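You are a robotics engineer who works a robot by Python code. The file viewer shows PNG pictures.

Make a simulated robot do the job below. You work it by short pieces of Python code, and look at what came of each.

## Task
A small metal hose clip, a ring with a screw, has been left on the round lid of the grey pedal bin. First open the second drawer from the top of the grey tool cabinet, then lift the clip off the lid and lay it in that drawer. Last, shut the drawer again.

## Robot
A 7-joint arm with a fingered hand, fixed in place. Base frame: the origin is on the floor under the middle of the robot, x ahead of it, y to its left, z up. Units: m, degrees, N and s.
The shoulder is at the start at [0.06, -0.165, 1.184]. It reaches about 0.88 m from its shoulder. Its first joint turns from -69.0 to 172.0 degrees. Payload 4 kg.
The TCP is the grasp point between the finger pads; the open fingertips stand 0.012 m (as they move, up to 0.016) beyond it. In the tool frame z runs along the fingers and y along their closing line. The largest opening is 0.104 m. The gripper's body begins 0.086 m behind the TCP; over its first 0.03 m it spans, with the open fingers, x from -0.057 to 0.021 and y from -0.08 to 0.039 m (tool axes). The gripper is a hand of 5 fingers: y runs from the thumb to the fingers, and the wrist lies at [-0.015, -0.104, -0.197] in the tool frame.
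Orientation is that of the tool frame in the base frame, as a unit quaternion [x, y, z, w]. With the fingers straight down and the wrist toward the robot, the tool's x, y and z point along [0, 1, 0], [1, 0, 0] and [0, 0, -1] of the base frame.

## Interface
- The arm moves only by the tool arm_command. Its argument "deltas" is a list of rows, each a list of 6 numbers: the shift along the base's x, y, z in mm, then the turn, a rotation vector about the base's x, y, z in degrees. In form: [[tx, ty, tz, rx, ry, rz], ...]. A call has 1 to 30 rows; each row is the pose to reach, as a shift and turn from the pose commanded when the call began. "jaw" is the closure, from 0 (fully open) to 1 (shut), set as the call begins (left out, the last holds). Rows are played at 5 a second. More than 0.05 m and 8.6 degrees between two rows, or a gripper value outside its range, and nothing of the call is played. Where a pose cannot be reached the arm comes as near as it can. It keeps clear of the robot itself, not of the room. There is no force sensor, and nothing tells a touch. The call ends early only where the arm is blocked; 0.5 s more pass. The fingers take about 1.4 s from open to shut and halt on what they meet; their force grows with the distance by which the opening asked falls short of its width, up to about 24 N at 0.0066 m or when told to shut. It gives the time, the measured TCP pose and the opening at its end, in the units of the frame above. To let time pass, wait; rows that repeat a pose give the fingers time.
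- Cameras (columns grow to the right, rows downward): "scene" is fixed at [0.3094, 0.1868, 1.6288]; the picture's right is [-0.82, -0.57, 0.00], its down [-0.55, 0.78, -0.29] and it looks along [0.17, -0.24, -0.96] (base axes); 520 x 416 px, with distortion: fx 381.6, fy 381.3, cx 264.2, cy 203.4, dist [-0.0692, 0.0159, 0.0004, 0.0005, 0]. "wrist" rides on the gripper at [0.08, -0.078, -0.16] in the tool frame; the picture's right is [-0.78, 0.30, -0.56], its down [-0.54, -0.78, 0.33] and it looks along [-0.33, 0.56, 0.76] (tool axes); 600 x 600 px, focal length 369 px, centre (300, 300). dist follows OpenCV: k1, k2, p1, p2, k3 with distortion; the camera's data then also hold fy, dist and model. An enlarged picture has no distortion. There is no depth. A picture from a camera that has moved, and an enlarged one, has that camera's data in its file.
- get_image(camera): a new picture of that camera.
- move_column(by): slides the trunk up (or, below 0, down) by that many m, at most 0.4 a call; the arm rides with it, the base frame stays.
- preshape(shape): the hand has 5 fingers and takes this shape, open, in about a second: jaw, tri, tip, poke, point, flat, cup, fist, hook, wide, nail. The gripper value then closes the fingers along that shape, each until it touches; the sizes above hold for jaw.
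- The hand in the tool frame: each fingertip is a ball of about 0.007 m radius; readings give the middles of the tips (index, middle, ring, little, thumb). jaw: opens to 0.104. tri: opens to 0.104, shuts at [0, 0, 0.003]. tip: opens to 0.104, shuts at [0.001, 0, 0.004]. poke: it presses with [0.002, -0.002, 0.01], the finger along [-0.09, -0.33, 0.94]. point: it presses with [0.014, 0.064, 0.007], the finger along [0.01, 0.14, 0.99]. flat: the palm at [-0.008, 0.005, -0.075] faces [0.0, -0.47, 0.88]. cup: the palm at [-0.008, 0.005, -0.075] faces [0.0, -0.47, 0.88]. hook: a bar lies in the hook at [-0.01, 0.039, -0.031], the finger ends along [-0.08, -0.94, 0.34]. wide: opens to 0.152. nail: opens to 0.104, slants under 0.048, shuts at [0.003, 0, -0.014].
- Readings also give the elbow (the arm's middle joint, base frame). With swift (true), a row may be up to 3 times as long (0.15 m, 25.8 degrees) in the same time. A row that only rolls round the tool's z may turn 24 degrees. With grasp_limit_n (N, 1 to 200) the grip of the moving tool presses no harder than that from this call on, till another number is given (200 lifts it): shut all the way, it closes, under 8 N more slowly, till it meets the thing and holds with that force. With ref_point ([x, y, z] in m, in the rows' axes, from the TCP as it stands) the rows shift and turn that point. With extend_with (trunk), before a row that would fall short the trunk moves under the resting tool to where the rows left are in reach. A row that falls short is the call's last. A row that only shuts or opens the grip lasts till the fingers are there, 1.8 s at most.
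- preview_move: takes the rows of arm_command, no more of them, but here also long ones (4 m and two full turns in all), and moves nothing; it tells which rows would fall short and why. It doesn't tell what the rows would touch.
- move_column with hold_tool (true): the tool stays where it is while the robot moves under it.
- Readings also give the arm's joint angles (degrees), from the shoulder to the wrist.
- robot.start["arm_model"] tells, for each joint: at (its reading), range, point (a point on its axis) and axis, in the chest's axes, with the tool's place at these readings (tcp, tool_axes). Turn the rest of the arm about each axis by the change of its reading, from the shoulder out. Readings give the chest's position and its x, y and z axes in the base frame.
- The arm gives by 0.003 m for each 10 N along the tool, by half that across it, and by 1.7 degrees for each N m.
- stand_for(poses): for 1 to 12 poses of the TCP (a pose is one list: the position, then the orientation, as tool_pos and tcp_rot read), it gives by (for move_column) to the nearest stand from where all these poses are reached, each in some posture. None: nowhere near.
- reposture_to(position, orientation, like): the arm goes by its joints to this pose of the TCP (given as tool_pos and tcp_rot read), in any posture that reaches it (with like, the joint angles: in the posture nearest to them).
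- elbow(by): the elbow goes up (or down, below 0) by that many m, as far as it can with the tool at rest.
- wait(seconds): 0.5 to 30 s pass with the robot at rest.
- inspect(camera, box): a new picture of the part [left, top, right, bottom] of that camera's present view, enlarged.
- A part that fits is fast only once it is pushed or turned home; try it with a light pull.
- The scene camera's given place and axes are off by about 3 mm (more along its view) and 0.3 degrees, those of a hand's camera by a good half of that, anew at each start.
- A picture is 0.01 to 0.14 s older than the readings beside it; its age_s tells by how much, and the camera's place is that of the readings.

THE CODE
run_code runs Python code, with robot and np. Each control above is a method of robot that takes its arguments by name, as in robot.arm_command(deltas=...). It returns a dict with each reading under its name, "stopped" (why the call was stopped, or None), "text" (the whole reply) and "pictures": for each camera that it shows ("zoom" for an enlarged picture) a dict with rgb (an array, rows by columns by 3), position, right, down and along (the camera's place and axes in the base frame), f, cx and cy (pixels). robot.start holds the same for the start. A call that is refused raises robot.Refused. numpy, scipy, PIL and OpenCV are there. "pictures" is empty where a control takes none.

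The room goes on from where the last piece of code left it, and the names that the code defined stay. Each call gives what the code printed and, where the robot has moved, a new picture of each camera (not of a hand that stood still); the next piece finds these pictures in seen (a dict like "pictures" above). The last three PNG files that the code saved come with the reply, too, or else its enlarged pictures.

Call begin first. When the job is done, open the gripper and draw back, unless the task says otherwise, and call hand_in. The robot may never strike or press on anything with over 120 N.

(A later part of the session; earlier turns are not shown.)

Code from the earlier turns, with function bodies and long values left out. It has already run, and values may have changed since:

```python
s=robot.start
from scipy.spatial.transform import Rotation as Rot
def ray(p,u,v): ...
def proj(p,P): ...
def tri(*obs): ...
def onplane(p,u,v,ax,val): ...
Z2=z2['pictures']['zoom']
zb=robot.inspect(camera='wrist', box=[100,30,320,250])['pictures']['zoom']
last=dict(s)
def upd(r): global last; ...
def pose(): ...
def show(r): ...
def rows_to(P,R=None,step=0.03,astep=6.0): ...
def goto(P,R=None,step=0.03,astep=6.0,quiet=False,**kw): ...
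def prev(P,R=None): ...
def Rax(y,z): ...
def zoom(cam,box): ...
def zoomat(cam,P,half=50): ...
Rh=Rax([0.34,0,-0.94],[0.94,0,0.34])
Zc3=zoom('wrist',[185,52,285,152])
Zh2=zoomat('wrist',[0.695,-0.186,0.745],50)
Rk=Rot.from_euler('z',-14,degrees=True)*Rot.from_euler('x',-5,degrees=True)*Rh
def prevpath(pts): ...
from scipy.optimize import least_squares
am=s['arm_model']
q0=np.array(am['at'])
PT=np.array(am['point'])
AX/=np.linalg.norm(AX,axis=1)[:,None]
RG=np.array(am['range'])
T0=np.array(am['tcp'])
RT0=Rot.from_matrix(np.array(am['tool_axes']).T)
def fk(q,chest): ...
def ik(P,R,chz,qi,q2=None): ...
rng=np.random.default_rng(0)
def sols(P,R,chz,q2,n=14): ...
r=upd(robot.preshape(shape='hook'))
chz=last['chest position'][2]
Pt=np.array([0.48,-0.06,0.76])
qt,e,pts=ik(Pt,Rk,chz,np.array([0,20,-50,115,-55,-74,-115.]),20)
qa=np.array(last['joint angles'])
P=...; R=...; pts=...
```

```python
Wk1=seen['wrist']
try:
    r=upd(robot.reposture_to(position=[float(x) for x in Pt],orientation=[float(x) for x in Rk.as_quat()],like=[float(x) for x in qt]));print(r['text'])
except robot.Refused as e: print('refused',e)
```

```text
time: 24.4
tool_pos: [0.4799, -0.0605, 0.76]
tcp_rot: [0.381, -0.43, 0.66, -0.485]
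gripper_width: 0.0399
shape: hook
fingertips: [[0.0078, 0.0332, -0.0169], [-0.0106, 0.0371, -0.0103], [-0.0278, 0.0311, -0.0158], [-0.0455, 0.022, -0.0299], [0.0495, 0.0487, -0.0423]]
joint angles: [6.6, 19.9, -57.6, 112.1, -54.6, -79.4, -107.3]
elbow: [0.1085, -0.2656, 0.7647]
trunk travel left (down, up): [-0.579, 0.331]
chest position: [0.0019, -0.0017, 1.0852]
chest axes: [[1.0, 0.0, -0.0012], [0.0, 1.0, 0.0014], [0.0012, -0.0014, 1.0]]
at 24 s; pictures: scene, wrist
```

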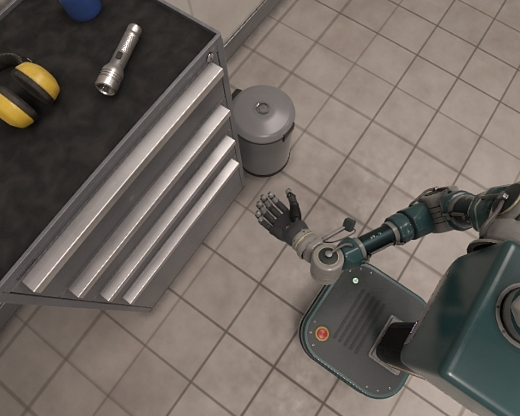

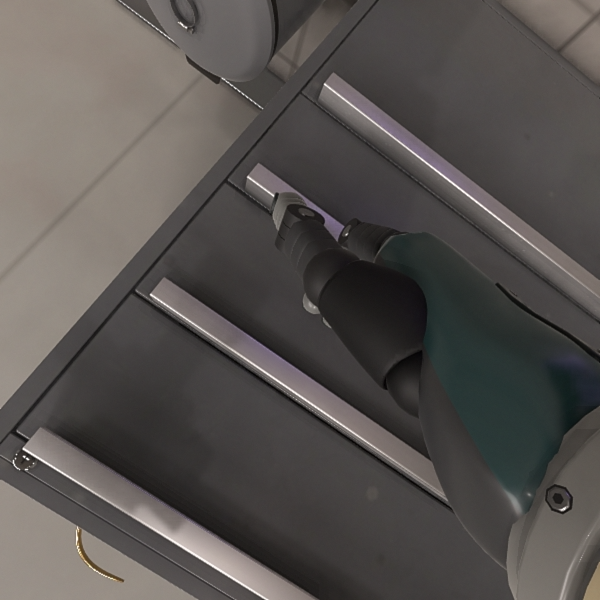

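```python
CMD=[Pt.copy(),Rk]
def mv(P=None,R=None,step=0.02,astep=5.0,quiet=False,hold=0,**kw):
    p0,R0=CMD
    P=p0.copy() if P is None else np.array(P,float); R=R0 if R is None else R
    dp=P-p0; rv=(R*R0.inv()).as_rotvec(degrees=True)
    n=int(max(1,np.ceil(np.linalg.norm(dp)/step-1e-6),np.ceil(np.linalg.norm(rv)/astep-1e-6)))
    done=0
    while done<n:
        m=min(30-hold,n-done)
        rows=[[float(x) for x in np.r_[dp*1000*i/n,rv*i/n]] for i in range(1,m+1)]
        if done+m==n: rows+= [rows[-1]]*hold
        r=upd(robot.arm_command(deltas=rows,**kw));done+=m
        CMD[0]=p0+dp*done/n;CMD[1]=Rot.from_rotvec(rv*done/n,degrees=True)*R0
        if r['stopped']:
            print(r['text']);CMD[0],CMD[1]=pose();break
    if not quiet:
        show(r);print('   err mm',((pose()[0]-CMD[0])*1000).round(1),'deg',(pose()[1]*CMD[1].inv()).as_rotvec(degrees=True).round(1))
    return r
def tips():
    p,R=pose();return (p+R.apply(np.array(last['fingertips']))).round(4)
Zh4=zoomat('wrist',[0.69,-0.19,0.745],50)
mv([0.62,-0.06,0.75])
Zh5=zoomat('wrist',[0.69,-0.19,0.745],50)
print(tips())
```

```text
{'stopped': None, 'time': 26.6, 'tool_pos': [0.6191, -0.0601, 0.7504], 'tcp_rot': [0.38, -0.431, 0.659, -0.486], 'gripper_width': 0.0399, 'joint angles': [21.6, 13.4, -51.6, 90.2, -45.1, -67.5, -106.3], 'elbow': [0.1963, -0.2286, 0.7781], 'trunk travel left (down, up)': [-0.579, 0.331]}
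   err mm [-0.9 -0.1  0.4] deg [ 0.3 -0.1  0.1]
[[ 0.6121 -0.0695  0.7142]
 [ 0.6238 -0.0536  0.7113]
 [ 0.621  -0.0349  0.7136]
 [ 0.6094 -0.0136  0.7159]
 [ 0.5836 -0.1072  0.6944]]
at 27 s; pictures: scene, wrist, 045_zoom.png, 048_zoom.png
```

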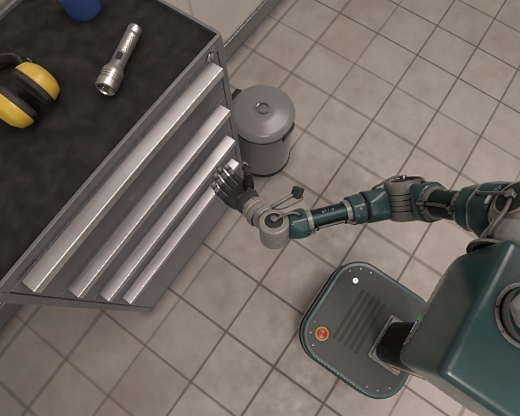

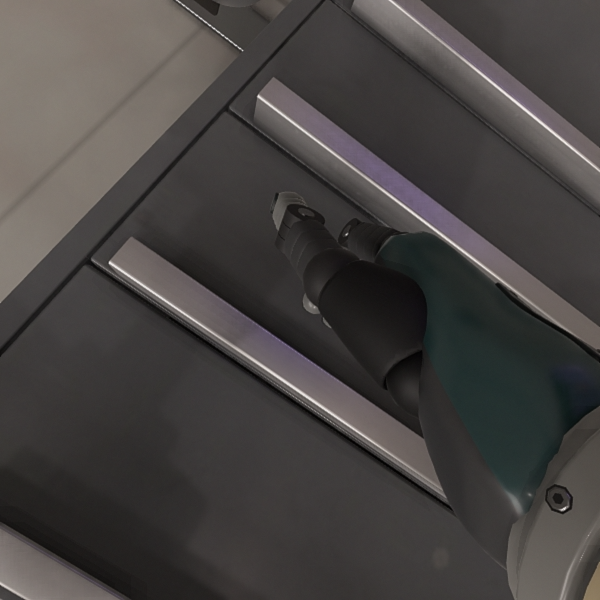

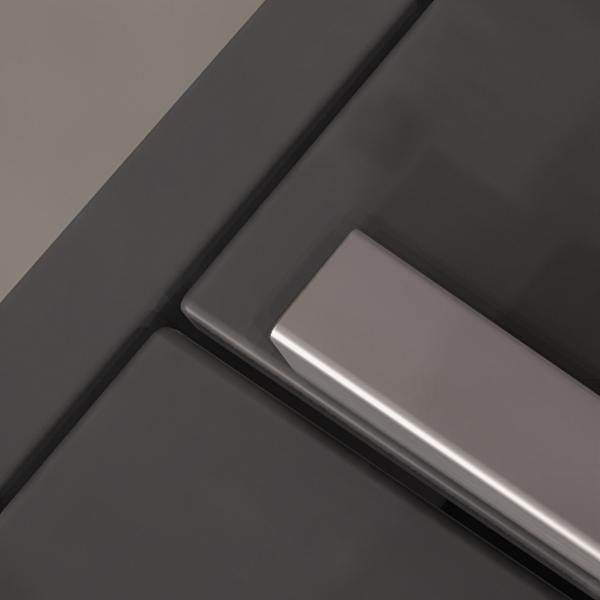

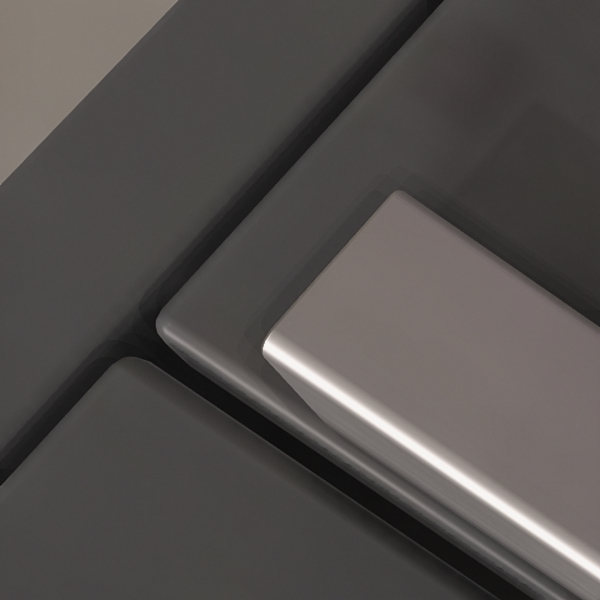

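```python
print('bf',tri((Zh2,337,224),(zb,377,251),(Zh4,356,229),(Zh5,397,189)))
print('bf',tri((Zh2,337,224),(Zh5,397,189)))
print('tf',tri((Zh2,279,369),(zb,397,217),(Zh4,270,333),(Zh5,261,348)))
print('drawer corner',tri((Zh2,52,234),(zb,468,209),(Zh4,181,305),(Zh5,156,322)))
W=seen['wrist']
print('lip line',onplane(W,420,437,2,0.7305),onplane(W,300,348,2,0.7305))
print('lip line z',onplane(W,420,437,0,0.687),onplane(W,300,348,0,0.687))
```

```text
bf (array([ 0.6893, -0.1904,  0.7297]), [0.0012, 0.0005, 0.0004, 0.001])
bf (array([ 0.6891, -0.1906,  0.7298]), [0.0011, 0.0011])
tf (array([ 0.6887, -0.1902,  0.7529]), [0.0012, 0.0004, 0.0004, 0.0009])
drawer corner (array([ 0.7248, -0.2145,  0.7551]), [0.0014, 0.0018, 0.0009, 0.0018])
lip line [0.685  0.0591 0.7305] [ 0.6649 -0.0543  0.7305]
lip line z [0.687  0.0603 0.7302] [ 0.687  -0.0507  0.7263]
at 27 s; pictures: none, as the robot has not moved
```

```python
Rk2=Rot.from_euler('z',-3,degrees=True)*Rk
mv([0.68,-0.05,0.745],Rk2,step=0.015)
print(tips(),last['fingertips'])
for x in (0.70,0.707):
    mv([x,-0.05,0.745],step=0.006,hold=1)
    print(tips(),last['fingertips'])
Zs=zoomat('scene',[0.68,-0.05,0.73],45)
```

```text
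{'stopped': None, 'time': 28.1, 'tool_pos': [0.6791, -0.0509, 0.7453], 'tcp_rot': [0.37, -0.44, 0.672, -0.467], 'gripper_width': 0.0399, 'joint angles': [29.6, 6.2, -50.2, 73.8, -45.2, -64.5, -103.2], 'elbow': [0.2409, -0.1861, 0.7941], 'trunk travel left (down, up)': [-0.579, 0.331]}
   err mm [-0.9 -0.9  0.3] deg [ 0.  -0.   0.1]
[[ 0.6715 -0.06    0.7091]
 [ 0.684  -0.0448  0.7061]
 [ 0.6822 -0.026   0.7084]
 [ 0.6718 -0.0041  0.7106]
 [ 0.641  -0.0963  0.6896]] [[0.0078, 0.0332, -0.0169], [-0.0106, 0.0371, -0.0103], [-0.0278, 0.0311, -0.0158], [-0.0455, 0.022, -0.0299], [0.0495, 0.0487, -0.0423]]
{'stopped': None, 'time': 29.3, 'tool_pos': [0.7005, -0.0497, 0.7458], 'tcp_rot': [0.37, -0.441, 0.672, -0.466], 'gripper_width': 0.0399, 'joint angles': [32.1, 4.7, -49.8, 69.1, -44.8, -62.4, -102.3], 'elbow': [0.2514, -0.1756, 0.8054], 'trunk travel left (down, up)': [-0.579, 0.331]}
   err mm [0.5 0.3 0.8] deg [ 0.1  0.1 -0. ]
[[ 0.6928 -0.0588  0.7096]
 [ 0.7054 -0.0436  0.7066]
 [ 0.7036 -0.0248  0.7089]
 [ 0.6932 -0.0028  0.7112]
 [ 0.6622 -0.095   0.6901]] [[0.0078, 0.0332, -0.0169], [-0.0106, 0.0371, -0.0103], [-0.0278, 0.0311, -0.0158], [-0.0455, 0.022, -0.0299], [0.0495, 0.0487, -0.0423]]
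{'stopped': None, 'time': 30.3, 'tool_pos': [0.7064, -0.0512, 0.7445], 'tcp_rot': [0.37, -0.441, 0.672, -0.466], 'gripper_width': 0.0399, 'joint angles': [33.0, 4.4, -49.7, 67.5, -44.6, -61.5, -102.0], 'elbow': [0.2545, -0.1745, 0.804], 'trunk travel left (down, up)': [-0.579, 0.331]}
   err mm [-0.6 -1.2 -0.5] deg [ 0.1  0.1 -0. ]
[[ 0.6987 -0.0603  0.7083]
 [ 0.7113 -0.0451  0.7053]
 [ 0.7095 -0.0263  0.7076]
 [ 0.6991 -0.0043  0.7099]
 [ 0.6681 -0.0965  0.6888]] [[0.0078, 0.0332, -0.0169], [-0.0106, 0.0371, -0.0103], [-0.0278, 0.0311, -0.0158], [-0.0455, 0.022, -0.0299], [0.0495, 0.0487, -0.0423]]
at 30 s; pictures: scene, wrist, 054_zoom.png
```

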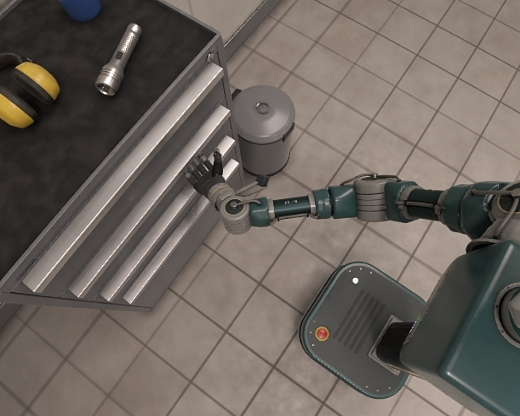

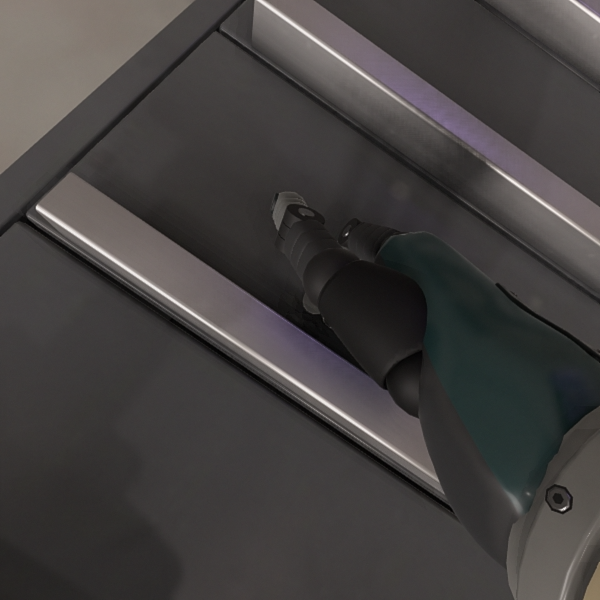

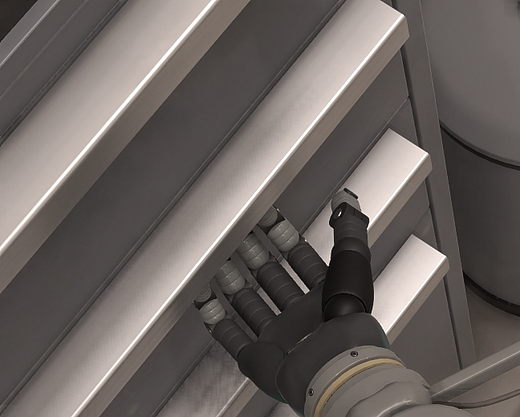

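```python
for P in ([0.7095,-0.05,0.752],[0.7095,-0.05,0.763],[0.7095,-0.05,0.773]):
    mv(P,step=0.004,hold=1)
    print(tips(),last['fingertips'])
Zs=zoomat('scene',[0.68,-0.05,0.73],45)
```

```text
{'stopped': None, 'time': 31.0, 'tool_pos': [0.7087, -0.0488, 0.7514], 'tcp_rot': [0.373, -0.442, 0.671, -0.464], 'gripper_width': 0.0399, 'joint angles': [33.5, 4.3, -49.4, 67.9, -43.7, -61.8, -103.3], 'elbow': [0.2579, -0.1741, 0.8063], 'trunk travel left (down, up)': [-0.579, 0.331]}
   err mm [-0.8  1.2 -0.6] deg [-0.   0.5 -0. ]
[[ 0.7008 -0.058   0.7153]
 [ 0.7119 -0.0424  0.7119]
 [ 0.7115 -0.024   0.7144]
 [ 0.7012 -0.002   0.7167]
 [ 0.67   -0.0942  0.6961]] [[0.0078, 0.0332, -0.0169], [-0.0106, 0.0369, -0.0117], [-0.0278, 0.0311, -0.0158], [-0.0455, 0.022, -0.0299], [0.0495, 0.0487, -0.0423]]
{'stopped': None, 'time': 32.0, 'tool_pos': [0.7069, -0.0483, 0.759], 'tcp_rot': [0.374, -0.444, 0.67, -0.463], 'gripper_width': 0.0401, 'joint angles': [33.5, 4.6, -49.0, 69.9, -42.4, -62.9, -105.3], 'elbow': [0.2575, -0.1784, 0.8088], 'trunk travel left (down, up)': [-0.579, 0.331]}
   err mm [-2.6  1.7 -4. ] deg [ 0.1  0.8 -0.1]
[[ 0.6988 -0.0574  0.7229]
 [ 0.712  -0.043   0.719 ]
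 [ 0.7096 -0.0234  0.7221]
 [ 0.6992 -0.0014  0.7245]
 [ 0.6679 -0.0936  0.7038]] [[0.0078, 0.0332, -0.0169], [-0.0101, 0.0382, -0.0097], [-0.0278, 0.0311, -0.0158], [-0.0455, 0.022, -0.0299], [0.0495, 0.0487, -0.0423]]
{'stopped': None, 'time': 32.9, 'tool_pos': [0.7085, -0.0488, 0.7702], 'tcp_rot': [0.375, -0.443, 0.67, -0.463], 'gripper_width': 0.0401, 'joint angles': [33.8, 4.9, -48.6, 71.6, -41.4, -63.9, -107.1], 'elbow': [0.26, -0.1768, 0.8118], 'trunk travel left (down, up)': [-0.579, 0.331]}
   err mm [-1.   1.2 -2.8] deg [-0.1  0.8 -0. ]
[[ 0.7004 -0.058   0.7342]
 [ 0.7134 -0.0428  0.7312]
 [ 0.7111 -0.024   0.7332]
 [ 0.7008 -0.002   0.7355]
 [ 0.6696 -0.0942  0.7151]] [[0.0078, 0.0332, -0.0169], [-0.0107, 0.037, -0.0097], [-0.0278, 0.0311, -0.0158], [-0.0455, 0.022, -0.0299], [0.0495, 0.0487, -0.0423]]
at 33 s; pictures: scene, wrist, 060_zoom.png
```

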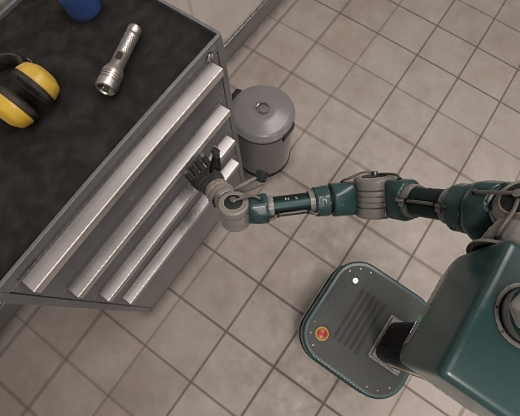

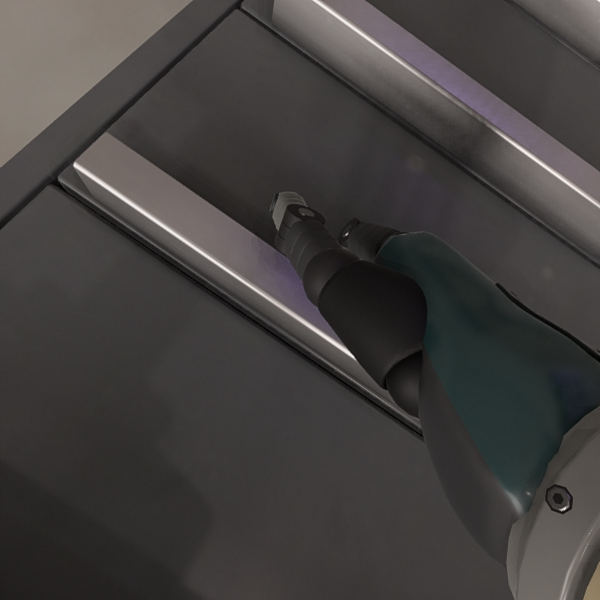

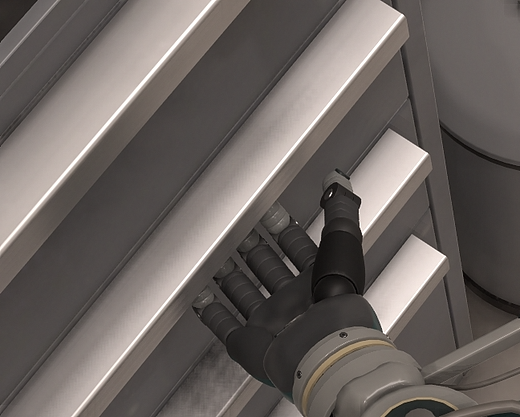

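```python
mv([0.7075,-0.05,0.777],step=0.003,hold=1)
print(tips(),last['fingertips'])
mv([0.695,-0.05,0.777],step=0.003,hold=1)
print(tips(),last['fingertips'])
mv([0.675,-0.05,0.777],step=0.004,hold=1)
print(tips(),last['fingertips'])
Zs=zoomat('scene',[0.68,-0.05,0.73],45)
```

```text
{'stopped': None, 'time': 33.9, 'tool_pos': [0.7081, -0.0503, 0.7759], 'tcp_rot': [0.373, -0.442, 0.671, -0.464], 'gripper_width': 0.0401, 'joint angles': [33.8, 5.2, -48.5, 72.5, -41.3, -64.2, -107.5], 'elbow': [0.2599, -0.1811, 0.8115], 'trunk travel left (down, up)': [-0.579, 0.331]}
   err mm [ 0.6 -0.3 -1.1] deg [-0.   0.5 -0. ]
[[ 0.7002 -0.0595  0.7398]
 [ 0.7127 -0.0436  0.7366]
 [ 0.7109 -0.0255  0.7389]
 [ 0.7006 -0.0035  0.7412]
 [ 0.6694 -0.0957  0.7206]] [[0.0078, 0.0332, -0.0169], [-0.0113, 0.0371, -0.0105], [-0.0278, 0.0311, -0.0158], [-0.0455, 0.022, -0.0299], [0.0495, 0.0487, -0.0423]]
{'stopped': None, 'time': 35.2, 'tool_pos': [0.6992, -0.0499, 0.7772], 'tcp_rot': [0.366, -0.438, 0.675, -0.468], 'gripper_width': 0.0397, 'joint angles': [32.5, 5.9, -48.9, 75.1, -42.8, -65.2, -106.7], 'elbow': [0.2543, -0.1855, 0.8077], 'trunk travel left (down, up)': [-0.579, 0.331]}
   err mm [4.2 0.1 0.2] deg [-0.  -0.6 -0.1]
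[[ 0.6927 -0.06    0.7403]
 [ 0.7041 -0.0433  0.7388]
 [ 0.7028 -0.0251  0.7403]
 [ 0.6929 -0.0012  0.7418]
 [ 0.6616 -0.0952  0.7212]] [[0.0084, 0.0342, -0.0162], [-0.011, 0.0362, -0.0106], [-0.0278, 0.0311, -0.0158], [-0.0475, 0.0224, -0.0302], [0.0495, 0.0487, -0.0423]]
{'stopped': None, 'time': 36.7, 'tool_pos': [0.6766, -0.0506, 0.7765], 'tcp_rot': [0.369, -0.439, 0.672, -0.468], 'gripper_width': 0.0396, 'joint angles': [29.8, 7.3, -49.4, 80.2, -42.8, -67.6, -108.0], 'elbow': [0.2402, -0.1942, 0.7997], 'trunk travel left (down, up)': [-0.579, 0.331]}
   err mm [ 1.6 -0.6 -0.5] deg [ 0.1 -0.2  0.1]
[[ 0.6687 -0.0597  0.7406]
 [ 0.6812 -0.0439  0.7381]
 [ 0.6798 -0.0257  0.7396]
 [ 0.6679 -0.0015  0.7433]
 [ 0.6388 -0.096   0.7207]] [[0.0079, 0.0328, -0.0172], [-0.011, 0.0362, -0.0106], [-0.0278, 0.0311, -0.0158], [-0.0471, 0.0198, -0.0313], [0.0495, 0.0487, -0.0423]]
at 37 s; pictures: scene, wrist, 066_zoom.png
```

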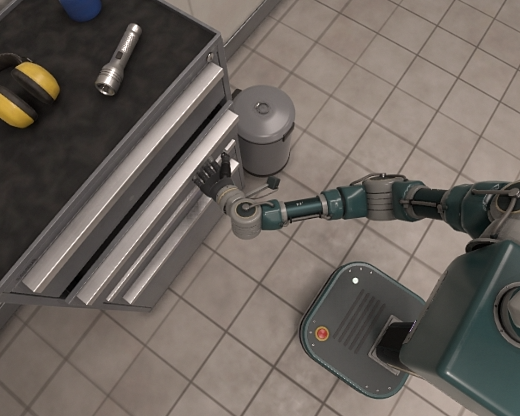

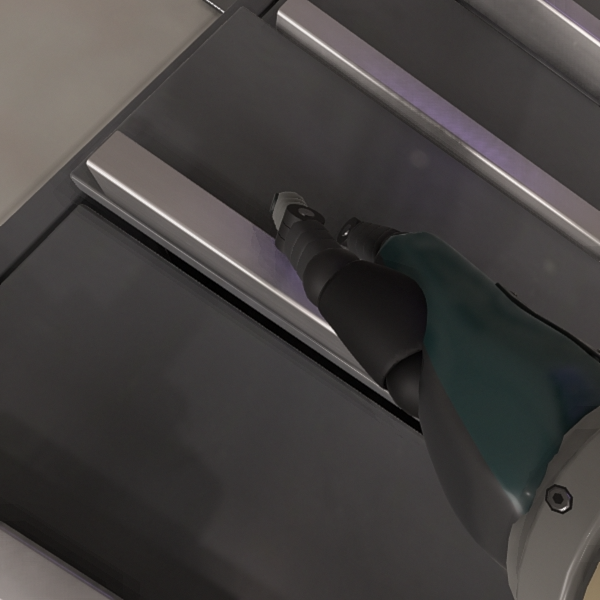

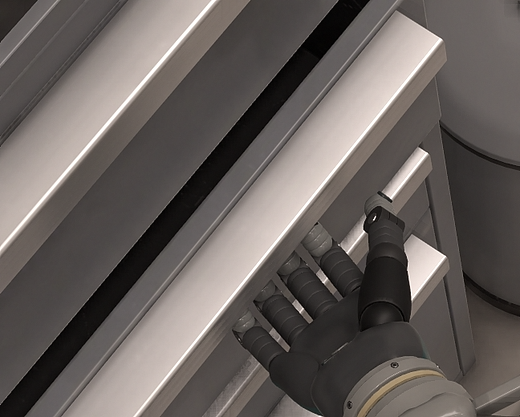

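```python
prevpath([([0.55,-0.05,0.777],Rk2),([0.45,-0.05,0.777],Rk2),([0.42,-0.05,0.777],Rk2),([0.42,-0.05,0.74],Rk2),([0.37,-0.07,0.74],Rk2)])
for x in (0.62,0.56,0.51):
    r=mv([x,-0.05,0.777],step=0.008)
    if r['stopped'] or pose()[0][0]-x>0.008: break
print(tips(),last['fingertips'])
```

```text
every row is in reach
fingertips at the last pose, as now bent (base frame): [[0.36, -0.079, 0.705], [0.372, -0.064, 0.701], [0.371, -0.044, 0.704], [0.36, -0.021, 0.707], [0.33, -0.114, 0.686]]
{'stopped': None, 'time': 38.5, 'tool_pos': [0.6206, -0.0505, 0.7773], 'tcp_rot': [0.368, -0.439, 0.674, -0.467], 'gripper_width': 0.0399, 'joint angles': [23.3, 10.4, -51.0, 91.5, -45.1, -73.1, -109.4], 'elbow': [0.2047, -0.2128, 0.7795], 'trunk travel left (down, up)': [-0.579, 0.331]}
   err mm [ 0.6 -0.5  0.3] deg [-0.  -0.3 -0.1]
{'stopped': None, 'time': 40.4, 'tool_pos': [0.562, -0.0489, 0.7766], 'tcp_rot': [0.369, -0.438, 0.674, -0.466], 'gripper_width': 0.0399, 'joint angles': [16.8, 12.9, -53.6, 101.1, -49.0, -78.2, -110.0], 'elbow': [0.1675, -0.2231, 0.7662], 'trunk travel left (down, up)': [-0.579, 0.331]}
   err mm [ 2.   1.1 -0.4] deg [-0.2 -0.2 -0.1]
{'stopped': None, 'time': 42.3, 'tool_pos': [0.5138, -0.0492, 0.778], 'tcp_rot': [0.369, -0.439, 0.673, -0.467], 'gripper_width': 0.0401, 'joint angles': [11.4, 14.9, -56.0, 108.2, -52.8, -81.9, -110.0], 'elbow': [0.1382, -0.2358, 0.7605], 'trunk travel left (down, up)': [-0.579, 0.331]}
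   err mm [3.8 0.8 1. ] deg [-0.  -0.2  0. ]
[[ 0.5062 -0.0585  0.7416]
 [ 0.5184 -0.0426  0.7395]
 [ 0.517  -0.0244  0.7411]
 [ 0.5063 -0.0024  0.7443]
 [ 0.4759 -0.0946  0.7223]] [[0.0079, 0.0334, -0.0171], [-0.011, 0.0362, -0.0106], [-0.0278, 0.0311, -0.0158], [-0.0453, 0.0209, -0.0299], [0.0495, 0.0487, -0.0423]]
at 42 s; pictures: scene, wrist
```

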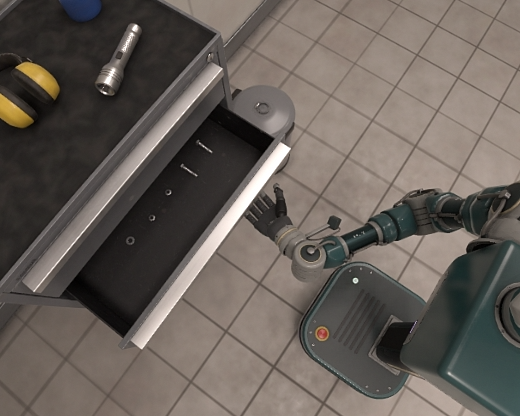

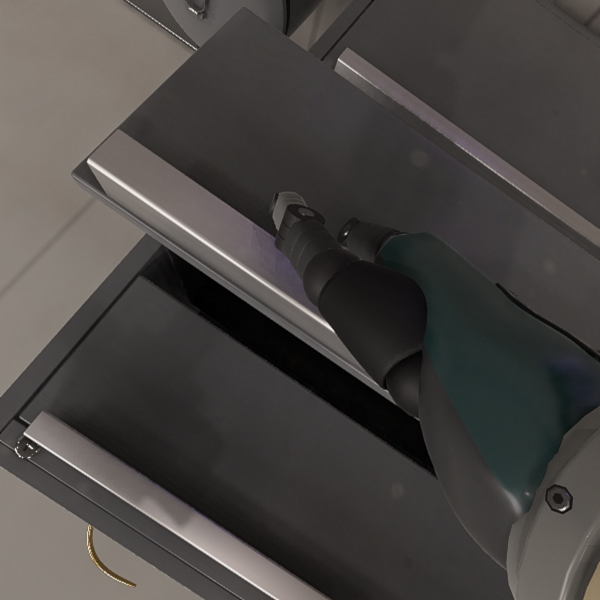

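```python
for x in (0.495,0.48,0.465,0.45,0.435,0.42):
    r=mv([x,-0.05,0.777],step=0.005,hold=2,quiet=True)
    print(x,pose()[0],(pose()[1]*CMD[1].inv()).as_rotvec(degrees=True).round(1),last['fingertips'][0])
    if r['stopped'] or pose()[0][0]-x>0.005: break
```

```text
0.495 [ 0.4986 -0.0493  0.7762] [ 0.  -0.1 -0.1] [0.0079, 0.0334, -0.0171]
0.48 [ 0.4831 -0.0494  0.776 ] [ 0.  -0.1 -0.1] [0.0079, 0.0334, -0.0171]
0.465 [ 0.4661 -0.0496  0.7768] [ 0.1 -0.2 -0.1] [0.0082, 0.0329, -0.0163]
0.45 [ 0.4518 -0.0505  0.7769] [-0.  -0.3 -0.1] [0.008, 0.0332, -0.0167]
0.435 [ 0.4367 -0.0501  0.7774] [ 0.  -0.3 -0. ] [0.0078, 0.0324, -0.0154]
0.42 [ 0.4211 -0.0508  0.7762] [ 0.  -0.3 -0. ] [0.0082, 0.033, -0.0166]
at 49 s; pictures: scene, wrist
```

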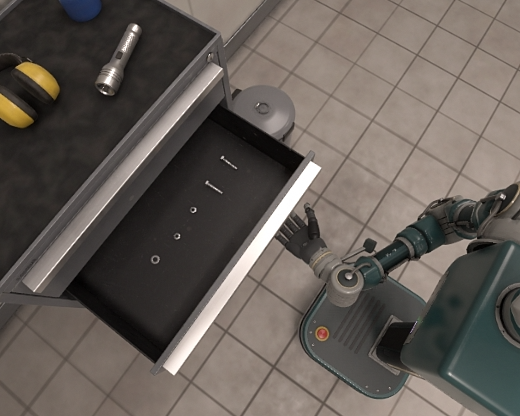

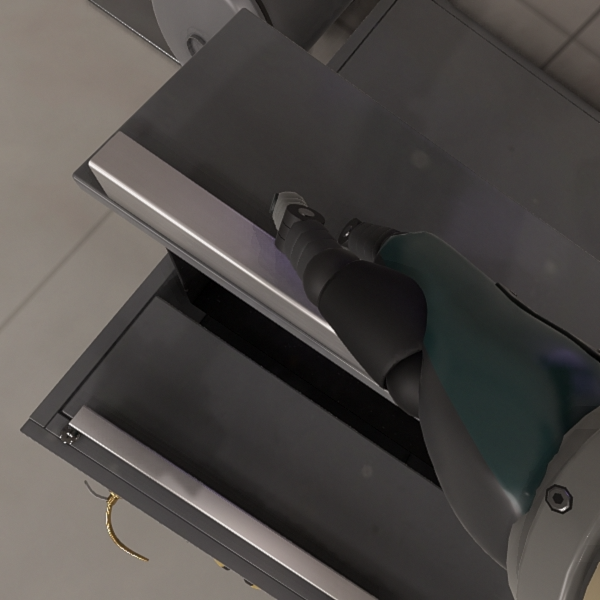

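```python
mv([0.423,-0.05,0.777],step=0.003,quiet=True)
mv([0.423,-0.05,0.742],step=0.006,hold=1)
print(tips())
mv([0.37,-0.06,0.74],step=0.012)
Sd=seen_before=robot.get_image(camera='scene')['pictures']['scene']
Zd=zoom('scene',[60,90,340,380])
zc_=0.3944
for n,uv in dict(L=(203,275),T=(240,234),Rr=(374,372),B=(335,408),h1=(232,357),h2=(287,402),head=(312,425)).items():
    print(n,onplane(Zc3,*uv,2,zc_))
for n,uv in dict(L=(243,290),T=(278,251),Rr=(340,318),B=(305,354),h1=(302,247),h2=(331,267),head=(283,235)).items():
    print(n,onplane(Z2,*uv,2,zc_))
print('reach',np.linalg.norm(PT[3]-PT[1]),np.linalg.norm(PT[5]-PT[3]))
```

```text
{'stopped': None, 'time': 51.1, 'tool_pos': [0.424, -0.0515, 0.7427], 'tcp_rot': [0.371, -0.44, 0.672, -0.466], 'gripper_width': 0.0401, 'joint angles': [1.0, 18.3, -62.1, 112.4, -62.8, -85.2, -103.6], 'elbow': [0.0744, -0.2532, 0.759], 'trunk travel left (down, up)': [-0.579, 0.331]}
   err mm [ 1.  -1.5  0.7] deg [-0.1  0.1  0. ]
[[ 0.4172 -0.0611  0.7077]
 [ 0.4284 -0.0449  0.7042]
 [ 0.427  -0.0267  0.7058]
 [ 0.4165 -0.0037  0.7086]
 [ 0.3858 -0.097   0.6872]]
{'stopped': None, 'time': 52.7, 'tool_pos': [0.3689, -0.06, 0.7419], 'tcp_rot': [0.37, -0.44, 0.672, -0.466], 'gripper_width': 0.0401, 'joint angles': [-5.2, 21.5, -65.5, 117.0, -68.6, -87.8, -101.4], 'elbow': [0.0394, -0.2747, 0.7621], 'trunk travel left (down, up)': [-0.579, 0.331]}
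   err mm [-1.1  0.   1.9] deg [-0.  0. -0.]
L [ 0.757  -0.4404  0.3944]
T [ 0.7362 -0.4368  0.3944]
Rr [ 0.7426 -0.3999  0.3944]
B [ 0.7635 -0.4032  0.3944]
h1 [ 0.7749 -0.4277  0.3944]
h2 [ 0.7745 -0.4128  0.3944]
head [ 0.7752 -0.4056  0.3944]
L [ 0.7402 -0.3996  0.3944]
T [ 0.7648 -0.4054  0.3944]
Rr [ 0.7554 -0.4394  0.3944]
B [ 0.732  -0.4324  0.3944]
h1 [ 0.7731 -0.4134  0.3944]
h2 [ 0.7732 -0.4275  0.3944]
head [ 0.7725 -0.4044  0.3944]
reach 0.3406181439676988 0.3206778289810506
at 53 s; pictures: scene, wrist, 084_zoom.png
```

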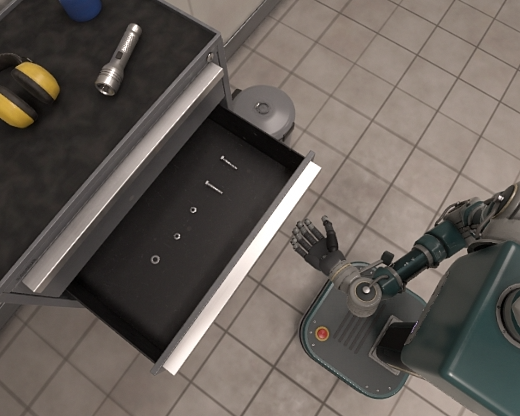

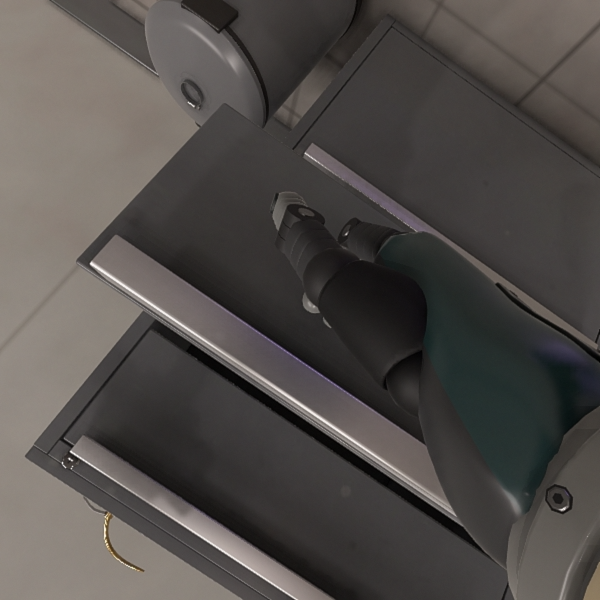

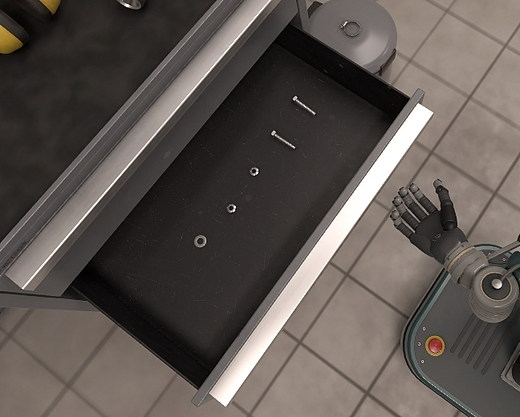

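```python
prevpath([([0.35,-0.2,0.74],Rk2),([0.35,-0.33,0.74],Rk2),([0.40,-0.45,0.74],Rk2)])
Rdown=Rot.from_quat([0.70710678,0.70710678,0,0])
def Ry(a,tilt=0): return Rot.from_euler('z',a,degrees=True)*Rot.from_euler('y',-tilt,degrees=True)*Rdown
for a in (-30,-45,-60):
    print(a,robot.stand_for(poses=[[0.749,-0.42,0.385,*Ry(a).as_quat()],[0.749,-0.42,0.45,*Ry(a).as_quat()]])['text'])
for chz in (0.6,):
  for a in (-45,-55):
    for q2 in (15,25,32):
        for q,pts in sols([0.749,-0.42,0.388],Ry(a),chz,q2,10):
            print(chz,a,q.round(0),'elb',pts[3].round(2),'wr',pts[5].round(2))
```

```text
every row is in reach
fingertips at the last pose, as now bent (base frame): [[0.394, -0.46, 0.702], [0.405, -0.444, 0.699], [0.404, -0.425, 0.701], [0.394, -0.402, 0.704], [0.363, -0.495, 0.683]]
-30 by: None
-45 by: None
-60 by: None
0.6 -45 [ 68.  15.  10.  40. -20. -76.  25.] elb [ 0.37 -0.26  0.5 ] wr [ 0.66 -0.36  0.59]
0.6 -45 [  68.   15.   10.   40.  160.   76. -155.] elb [ 0.37 -0.26  0.5 ] wr [ 0.66 -0.36  0.59]
0.6 -45 [ 69.  25. -19.  40.   6. -77.  36.] elb [ 0.36 -0.3   0.51] wr [ 0.66 -0.36  0.59]
0.6 -45 [ 74.  32. -44.  40.  27. -75.  45.] elb [ 0.35 -0.33  0.53] wr [ 0.66 -0.36  0.59]
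0.6 -45 [  74.   32.  -44.   40. -153.   75. -135.] elb [ 0.35 -0.33  0.53] wr [ 0.66 -0.36  0.59]
0.6 -55 [ 71.  15.   6.  35. -24. -77.  38.] elb [ 0.38 -0.26  0.51] wr [ 0.68 -0.34  0.59]
0.6 -55 [  71.   15.    6.   35.  156.   77. -142.] elb [ 0.38 -0.26  0.51] wr [ 0.68 -0.34  0.59]
0.6 -55 [ 73.  25. -29.  35.   8. -79.  49.] elb [ 0.36 -0.3   0.53] wr [ 0.68 -0.34  0.59]
0.6 -55 [ 82.  32. -67.  35.  40. -74.  59.] elb [ 0.36 -0.33  0.57] wr [ 0.68 -0.34  0.59]
0.6 -55 [  82.   32.  -67.   35. -140.   74. -121.] elb [ 0.36 -0.33  0.57] wr [ 0.68 -0.34  0.59]
at 53 s; pictures: scene, wrist
```

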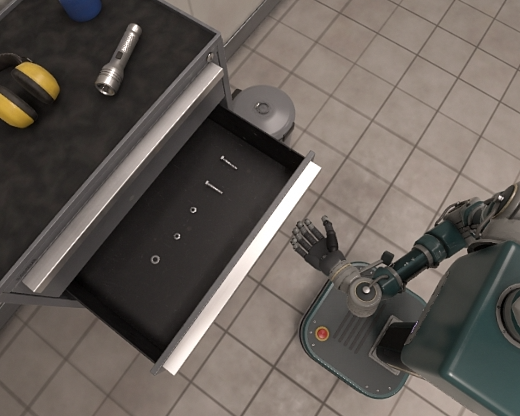

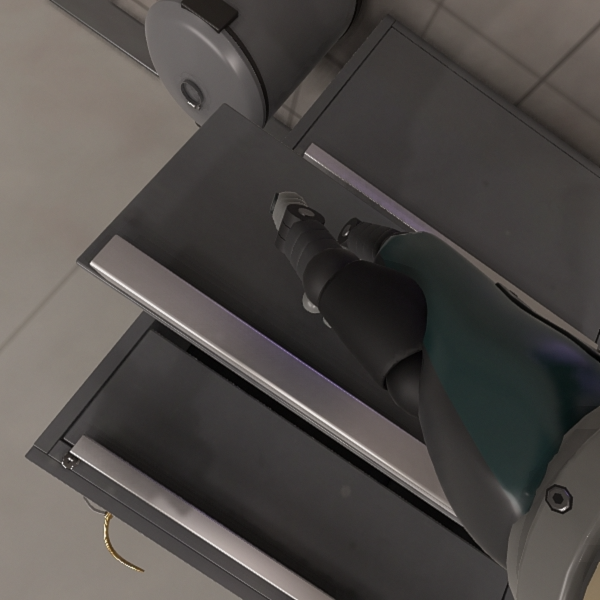

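```python
for tilt in (0,5,10,15):
    print(tilt,[(a,robot.stand_for(poses=[[0.749,-0.42,0.388,*Ry(a,tilt).as_quat()]])['by']) for a in (0,-20,-35,-45,-55)])
print(Ry(-45,10).as_matrix().round(2))
```

```text
0 [(0, None), (-20, None), (-35, None), (-45, None), (-55, None)]
5 [(0, None), (-20, -0.5), (-35, -0.5), (-45, -0.5), (-55, None)]
10 [(0, -0.5), (-20, -0.5), (-35, -0.5), (-45, -0.5), (-55, -0.5)]
15 [(0, -0.5), (-20, -0.5), (-35, -0.5), (-45, -0.5), (-55, -0.5)]
[[ 0.71  0.7   0.12]
 [ 0.71 -0.7  -0.12]
 [ 0.    0.17 -0.98]]
at 53 s; pictures: scene, wrist
```

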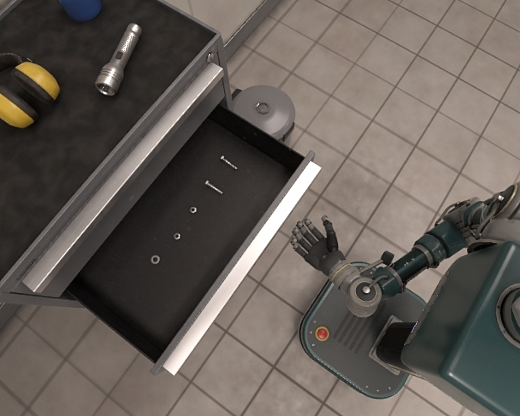

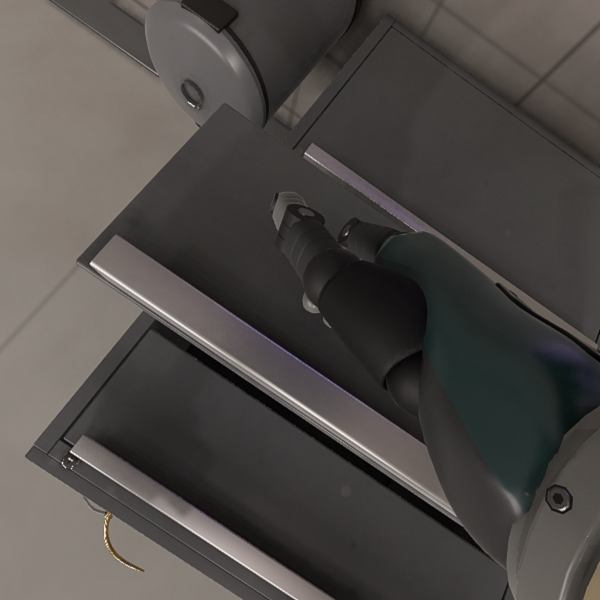

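```python
mv([0.35,-0.2,0.74],step=0.025,quiet=True)
mv([0.35,-0.33,0.74],step=0.025,quiet=True)
mv([0.40,-0.48,0.76],step=0.025)
chz=last['chest position'][2]
Pt=np.array([0.42,-0.52,0.76]);Rt=Ry(-45,5)
qt,e,pts=ik(Pt,Rt,chz,np.array([10,30,0,100,0,-60,30.]),30);print(qt.round(0),e)
qa=np.array(last['joint angles'])
for t in np.linspace(0,1,9):
    P,R,pts=fk(qa+(qt-qa)*t,np.array(last['chest position']));print(P.round(2),(P+R.apply([0.08,-0.078,-0.16])).round(2),pts[3].round(2))
```

```text
{'stopped': None, 'time': 57.8, 'tool_pos': [0.4015, -0.4799, 0.761], 'tcp_rot': [0.37, -0.441, 0.672, -0.466], 'gripper_width': 0.0401, 'joint angles': [-16.9, 89.8, -48.3, 113.4, -52.7, -61.9, -40.0], 'elbow': [0.0687, -0.5066, 1.0646], 'trunk travel left (down, up)': [-0.579, 0.331]}
   err mm [1.5 0.1 1. ] deg [ 0.1  0.1 -0. ]
[ -4.  30.  34. 111.  14. -83.  23.] 7.182003246229162e-05
[ 0.4  -0.48  0.76] [ 0.21 -0.5   0.79] [ 0.07 -0.51  1.07]
[ 0.43 -0.49  0.78] [ 0.24 -0.47  0.77] [ 0.06 -0.5   1.02]
[ 0.45 -0.51  0.8 ] [ 0.28 -0.44  0.75] [ 0.06 -0.49  0.99]
[ 0.46 -0.52  0.81] [ 0.31 -0.4   0.76] [ 0.05 -0.48  0.95]
[ 0.46 -0.54  0.81] [ 0.35 -0.37  0.77] [ 0.05 -0.46  0.91]
[ 0.45 -0.54  0.8 ] [ 0.38 -0.36  0.8 ] [ 0.05 -0.44  0.88]
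[ 0.44 -0.54  0.79] [ 0.41 -0.36  0.84] [ 0.05 -0.41  0.85]
[ 0.43 -0.53  0.77] [ 0.42 -0.37  0.88] [ 0.06 -0.38  0.82]
[ 0.42 -0.52  0.76] [ 0.41 -0.4   0.91] [ 0.06 -0.35  0.8 ]
at 58 s; pictures: scene, wrist
```

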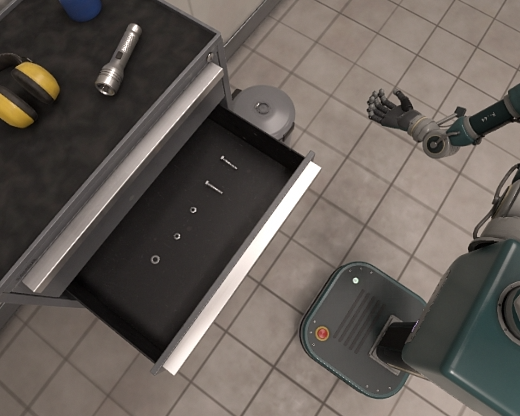

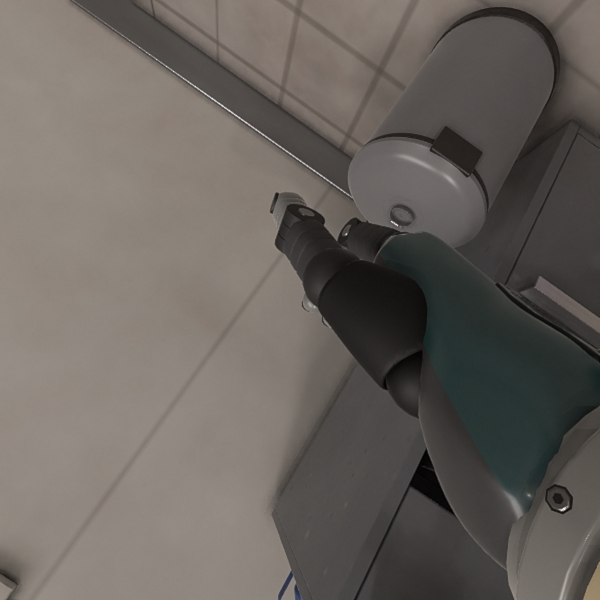

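```python
r=upd(robot.reposture_to(position=[float(x) for x in Pt],orientation=[float(x) for x in Rt.as_quat()],like=[float(x) for x in qt]));show(r)
CMD[:]=[Pt.copy(),Rt]
ims=[]
for sh in ('tri','tip','nail'):
    r=upd(robot.preshape(shape=sh));print(sh,r['gripper_width'],r['fingertips'])
    for j in (0.4,0.5,0.6):
        r=mv(jaw=j,hold=2,quiet=True);print('  ',j,r['gripper_width'],r['fingertips'])
    ims.append(zoom('wrist',[200,200,420,420])['rgb'])
    mv(jaw=0,quiet=True)
```

```text
{'stopped': None, 'time': 60.8, 'tool_pos': [0.4211, -0.5205, 0.7608], 'tcp_rot': [0.924, 0.38, 0.017, 0.039], 'gripper_width': 0.0401, 'joint angles': [-3.4, 29.9, 33.7, 111.4, 13.9, -83.3, 22.9], 'elbow': [0.0602, -0.3432, 0.797], 'trunk travel left (down, up)': [-0.579, 0.331]}
tri 0.0949 [[0.0093, 0.0571, 0.0036], [-0.009, 0.0581, 0.0029], [-0.0247, -0.0072, -0.0524], [-0.0383, -0.007, -0.057], [0.0068, -0.0541, 0.0032]]
   0.4 0.063 [[0.0087, 0.0375, 0.0038], [-0.0087, 0.0376, 0.0033], [-0.0251, -0.0072, -0.0551], [-0.0357, -0.0078, -0.0624], [-0.0001, -0.0395, 0.0027]]
   0.5 0.0508 [[0.0093, 0.0327, 0.0036], [-0.0101, 0.0331, 0.0037], [-0.0251, -0.0072, -0.0551], [-0.0357, -0.0078, -0.0624], [0.0006, -0.0342, 0.0031]]
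   0.6 0.0404 [[0.0086, 0.0272, 0.0036], [-0.0087, 0.0276, 0.0041], [-0.0251, -0.0072, -0.0551], [-0.037, -0.0076, -0.0609], [-0.0008, -0.0282, 0.0026]]
tip 0.0962 [[0.0009, 0.0572, 0.0023], [-0.0094, -0.0043, -0.0448], [-0.0251, -0.0072, -0.0551], [-0.037, -0.0076, -0.0609], [0.0004, -0.0585, 0.0012]]
   0.4 0.0622 [[-0.0005, 0.0385, 0.0041], [-0.0085, -0.0036, -0.0469], [-0.0251, -0.0072, -0.0551], [-0.0358, -0.0083, -0.0623], [0.0003, -0.0392, 0.003]]
   0.5 0.051 [[-0.0005, 0.0319, 0.0046], [-0.0085, -0.0036, -0.0469], [-0.0251, -0.0072, -0.0551], [-0.0358, -0.0083, -0.0623], [0.0004, -0.0342, 0.0033]]
   0.6 0.0398 [[0.0006, 0.0276, 0.0031], [-0.0085, -0.0036, -0.0469], [-0.0251, -0.0072, -0.0551], [-0.0358, -0.0083, -0.0623], [0.0001, -0.0275, 0.0021]]
nail 0.099 [[0.0, 0.0575, 0.0021], [-0.0085, -0.0036, -0.0469], [-0.0251, -0.0072, -0.0551], [-0.0358, -0.0083, -0.0623], [0.0005, -0.0586, 0.0015]]
   0.4 0.042 [[0.0009, 0.0254, -0.0102], [-0.0088, -0.0038, -0.0491], [-0.0245, -0.0067, -0.0571], [-0.0362, -0.0078, -0.0627], [0.0019, -0.0277, -0.0109]]
   0.5 0.0523 [[-0.0002, 0.0328, -0.0114], [-0.0092, -0.0038, -0.0471], [-0.0249, -0.0071, -0.0559], [-0.0354, -0.0075, -0.0624], [-0.0003, -0.0339, -0.0122]]
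   0.6 0.0423 [[0.0007, 0.027, -0.0146], [-0.0092, -0.0038, -0.0471], [-0.0254, -0.0069, -0.0548], [-0.0354, -0.0075, -0.0624], [0.0012, -0.029, -0.0147]]
at 87 s; pictures: scene, wrist, 121_zoom.png, 127_zoom.png, 133_zoom.png
```

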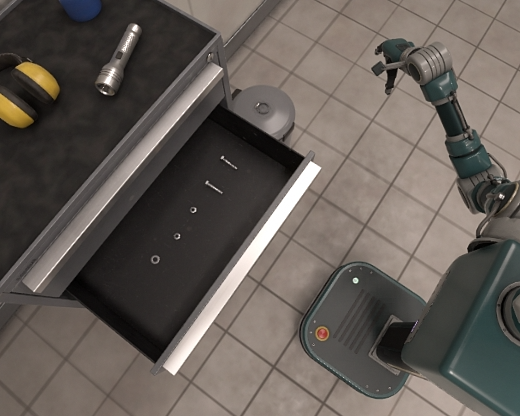

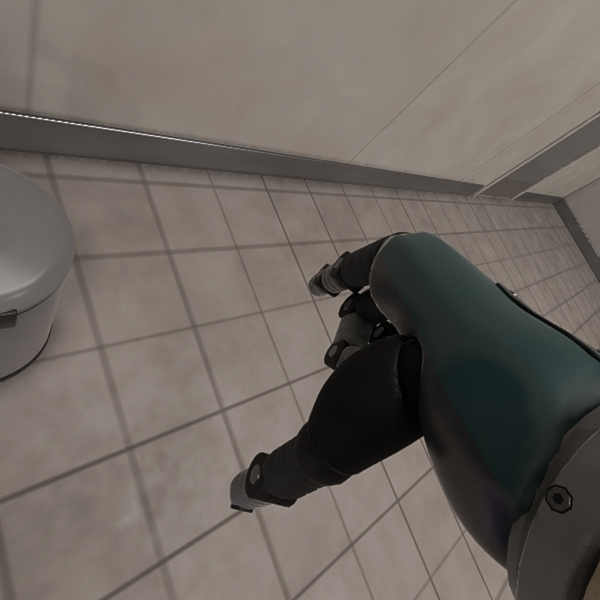

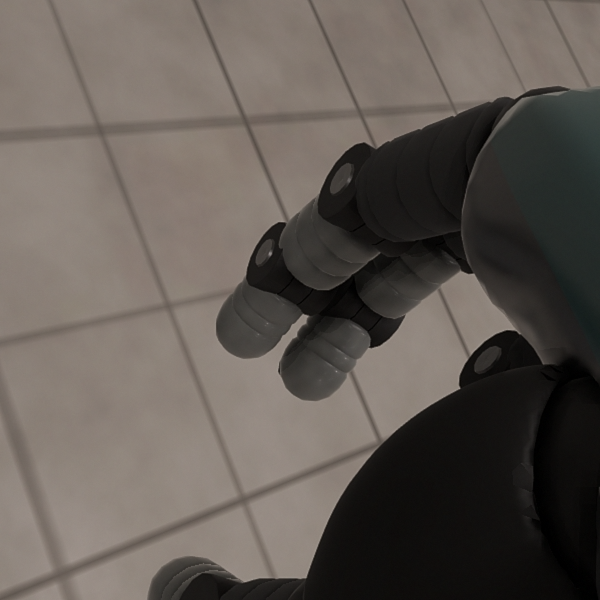

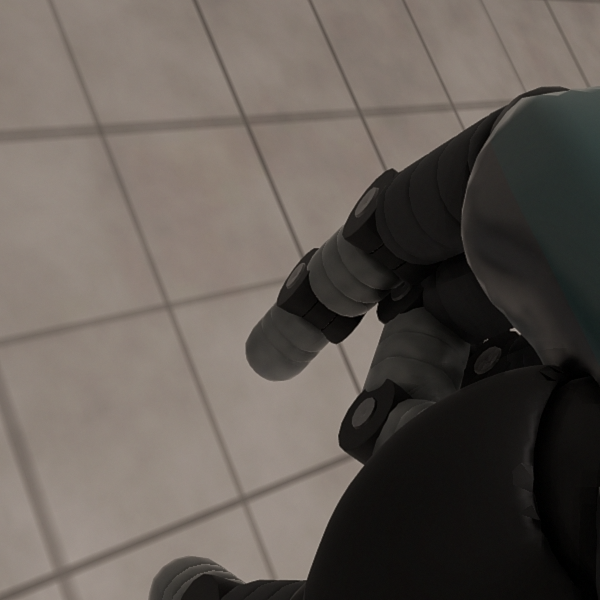

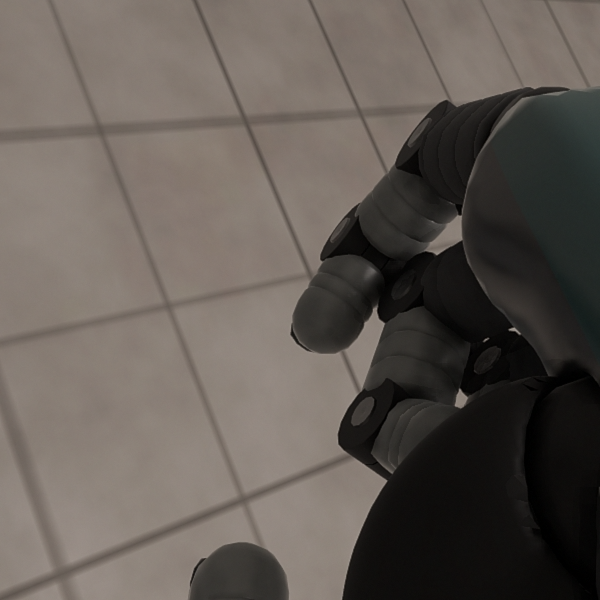

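```python
r=upd(robot.preshape(shape='tri'))
r=upd(robot.move_column(by=-0.25));show(r)
CMD[0]=CMD[0]+[0,0,-0.25]
mv([0.55,-0.50,0.52],Ry(-40,5),step=0.025)
r=upd(robot.move_column(by=-0.24,hold_tool=True));print(r['text'])
```

```text
{'stopped': None, 'time': 93.8, 'tool_pos': [0.4211, -0.5196, 0.5117], 'tcp_rot': [0.924, 0.381, 0.016, 0.038], 'gripper_width': 0.0947, 'joint angles': [-3.1, 29.5, 33.7, 111.2, 13.5, -83.2, 22.4], 'elbow': [0.0633, -0.3399, 0.5475], 'trunk travel left (down, up)': [-0.329, 0.581]}
{'stopped': None, 'time': 95.5, 'tool_pos': [0.55, -0.4981, 0.5202], 'tcp_rot': [0.907, 0.42, 0.016, 0.038], 'gripper_width': 0.0947, 'joint angles': [18.9, 31.7, 16.4, 92.4, 8.8, -80.5, 22.7], 'elbow': [0.1711, -0.3514, 0.5719], 'trunk travel left (down, up)': [-0.329, 0.581]}
   err mm [0.  1.9 0.2] deg [ 0.1  0.3 -0.3]
time: 99.6
tool_pos: [0.5499, -0.4977, 0.5206]
tcp_rot: [0.904, 0.425, 0.017, 0.038]
gripper_width: 0.0947
shape: tri
fingertips: [[0.0094, 0.0576, 0.0016], [-0.0097, 0.0586, 0.0042], [-0.0254, -0.0069, -0.0548], [-0.0354, -0.0075, -0.0624], [-0.0009, -0.0598, 0.0004]]
joint angles: [50.2, 42.1, 7.9, 93.2, 13.9, -109.1, 17.7]
elbow: [0.2665, -0.3947, 0.4494]
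trunk travel left (down, up): [-0.089, 0.821]
chest position: [0.0016, -0.0013, 0.5949]
chest axes: [[1.0, 0.0, -0.0023], [0.0, 1.0, 0.0036], [0.0023, -0.0036, 1.0]]
at 100 s; pictures: scene, wrist
```

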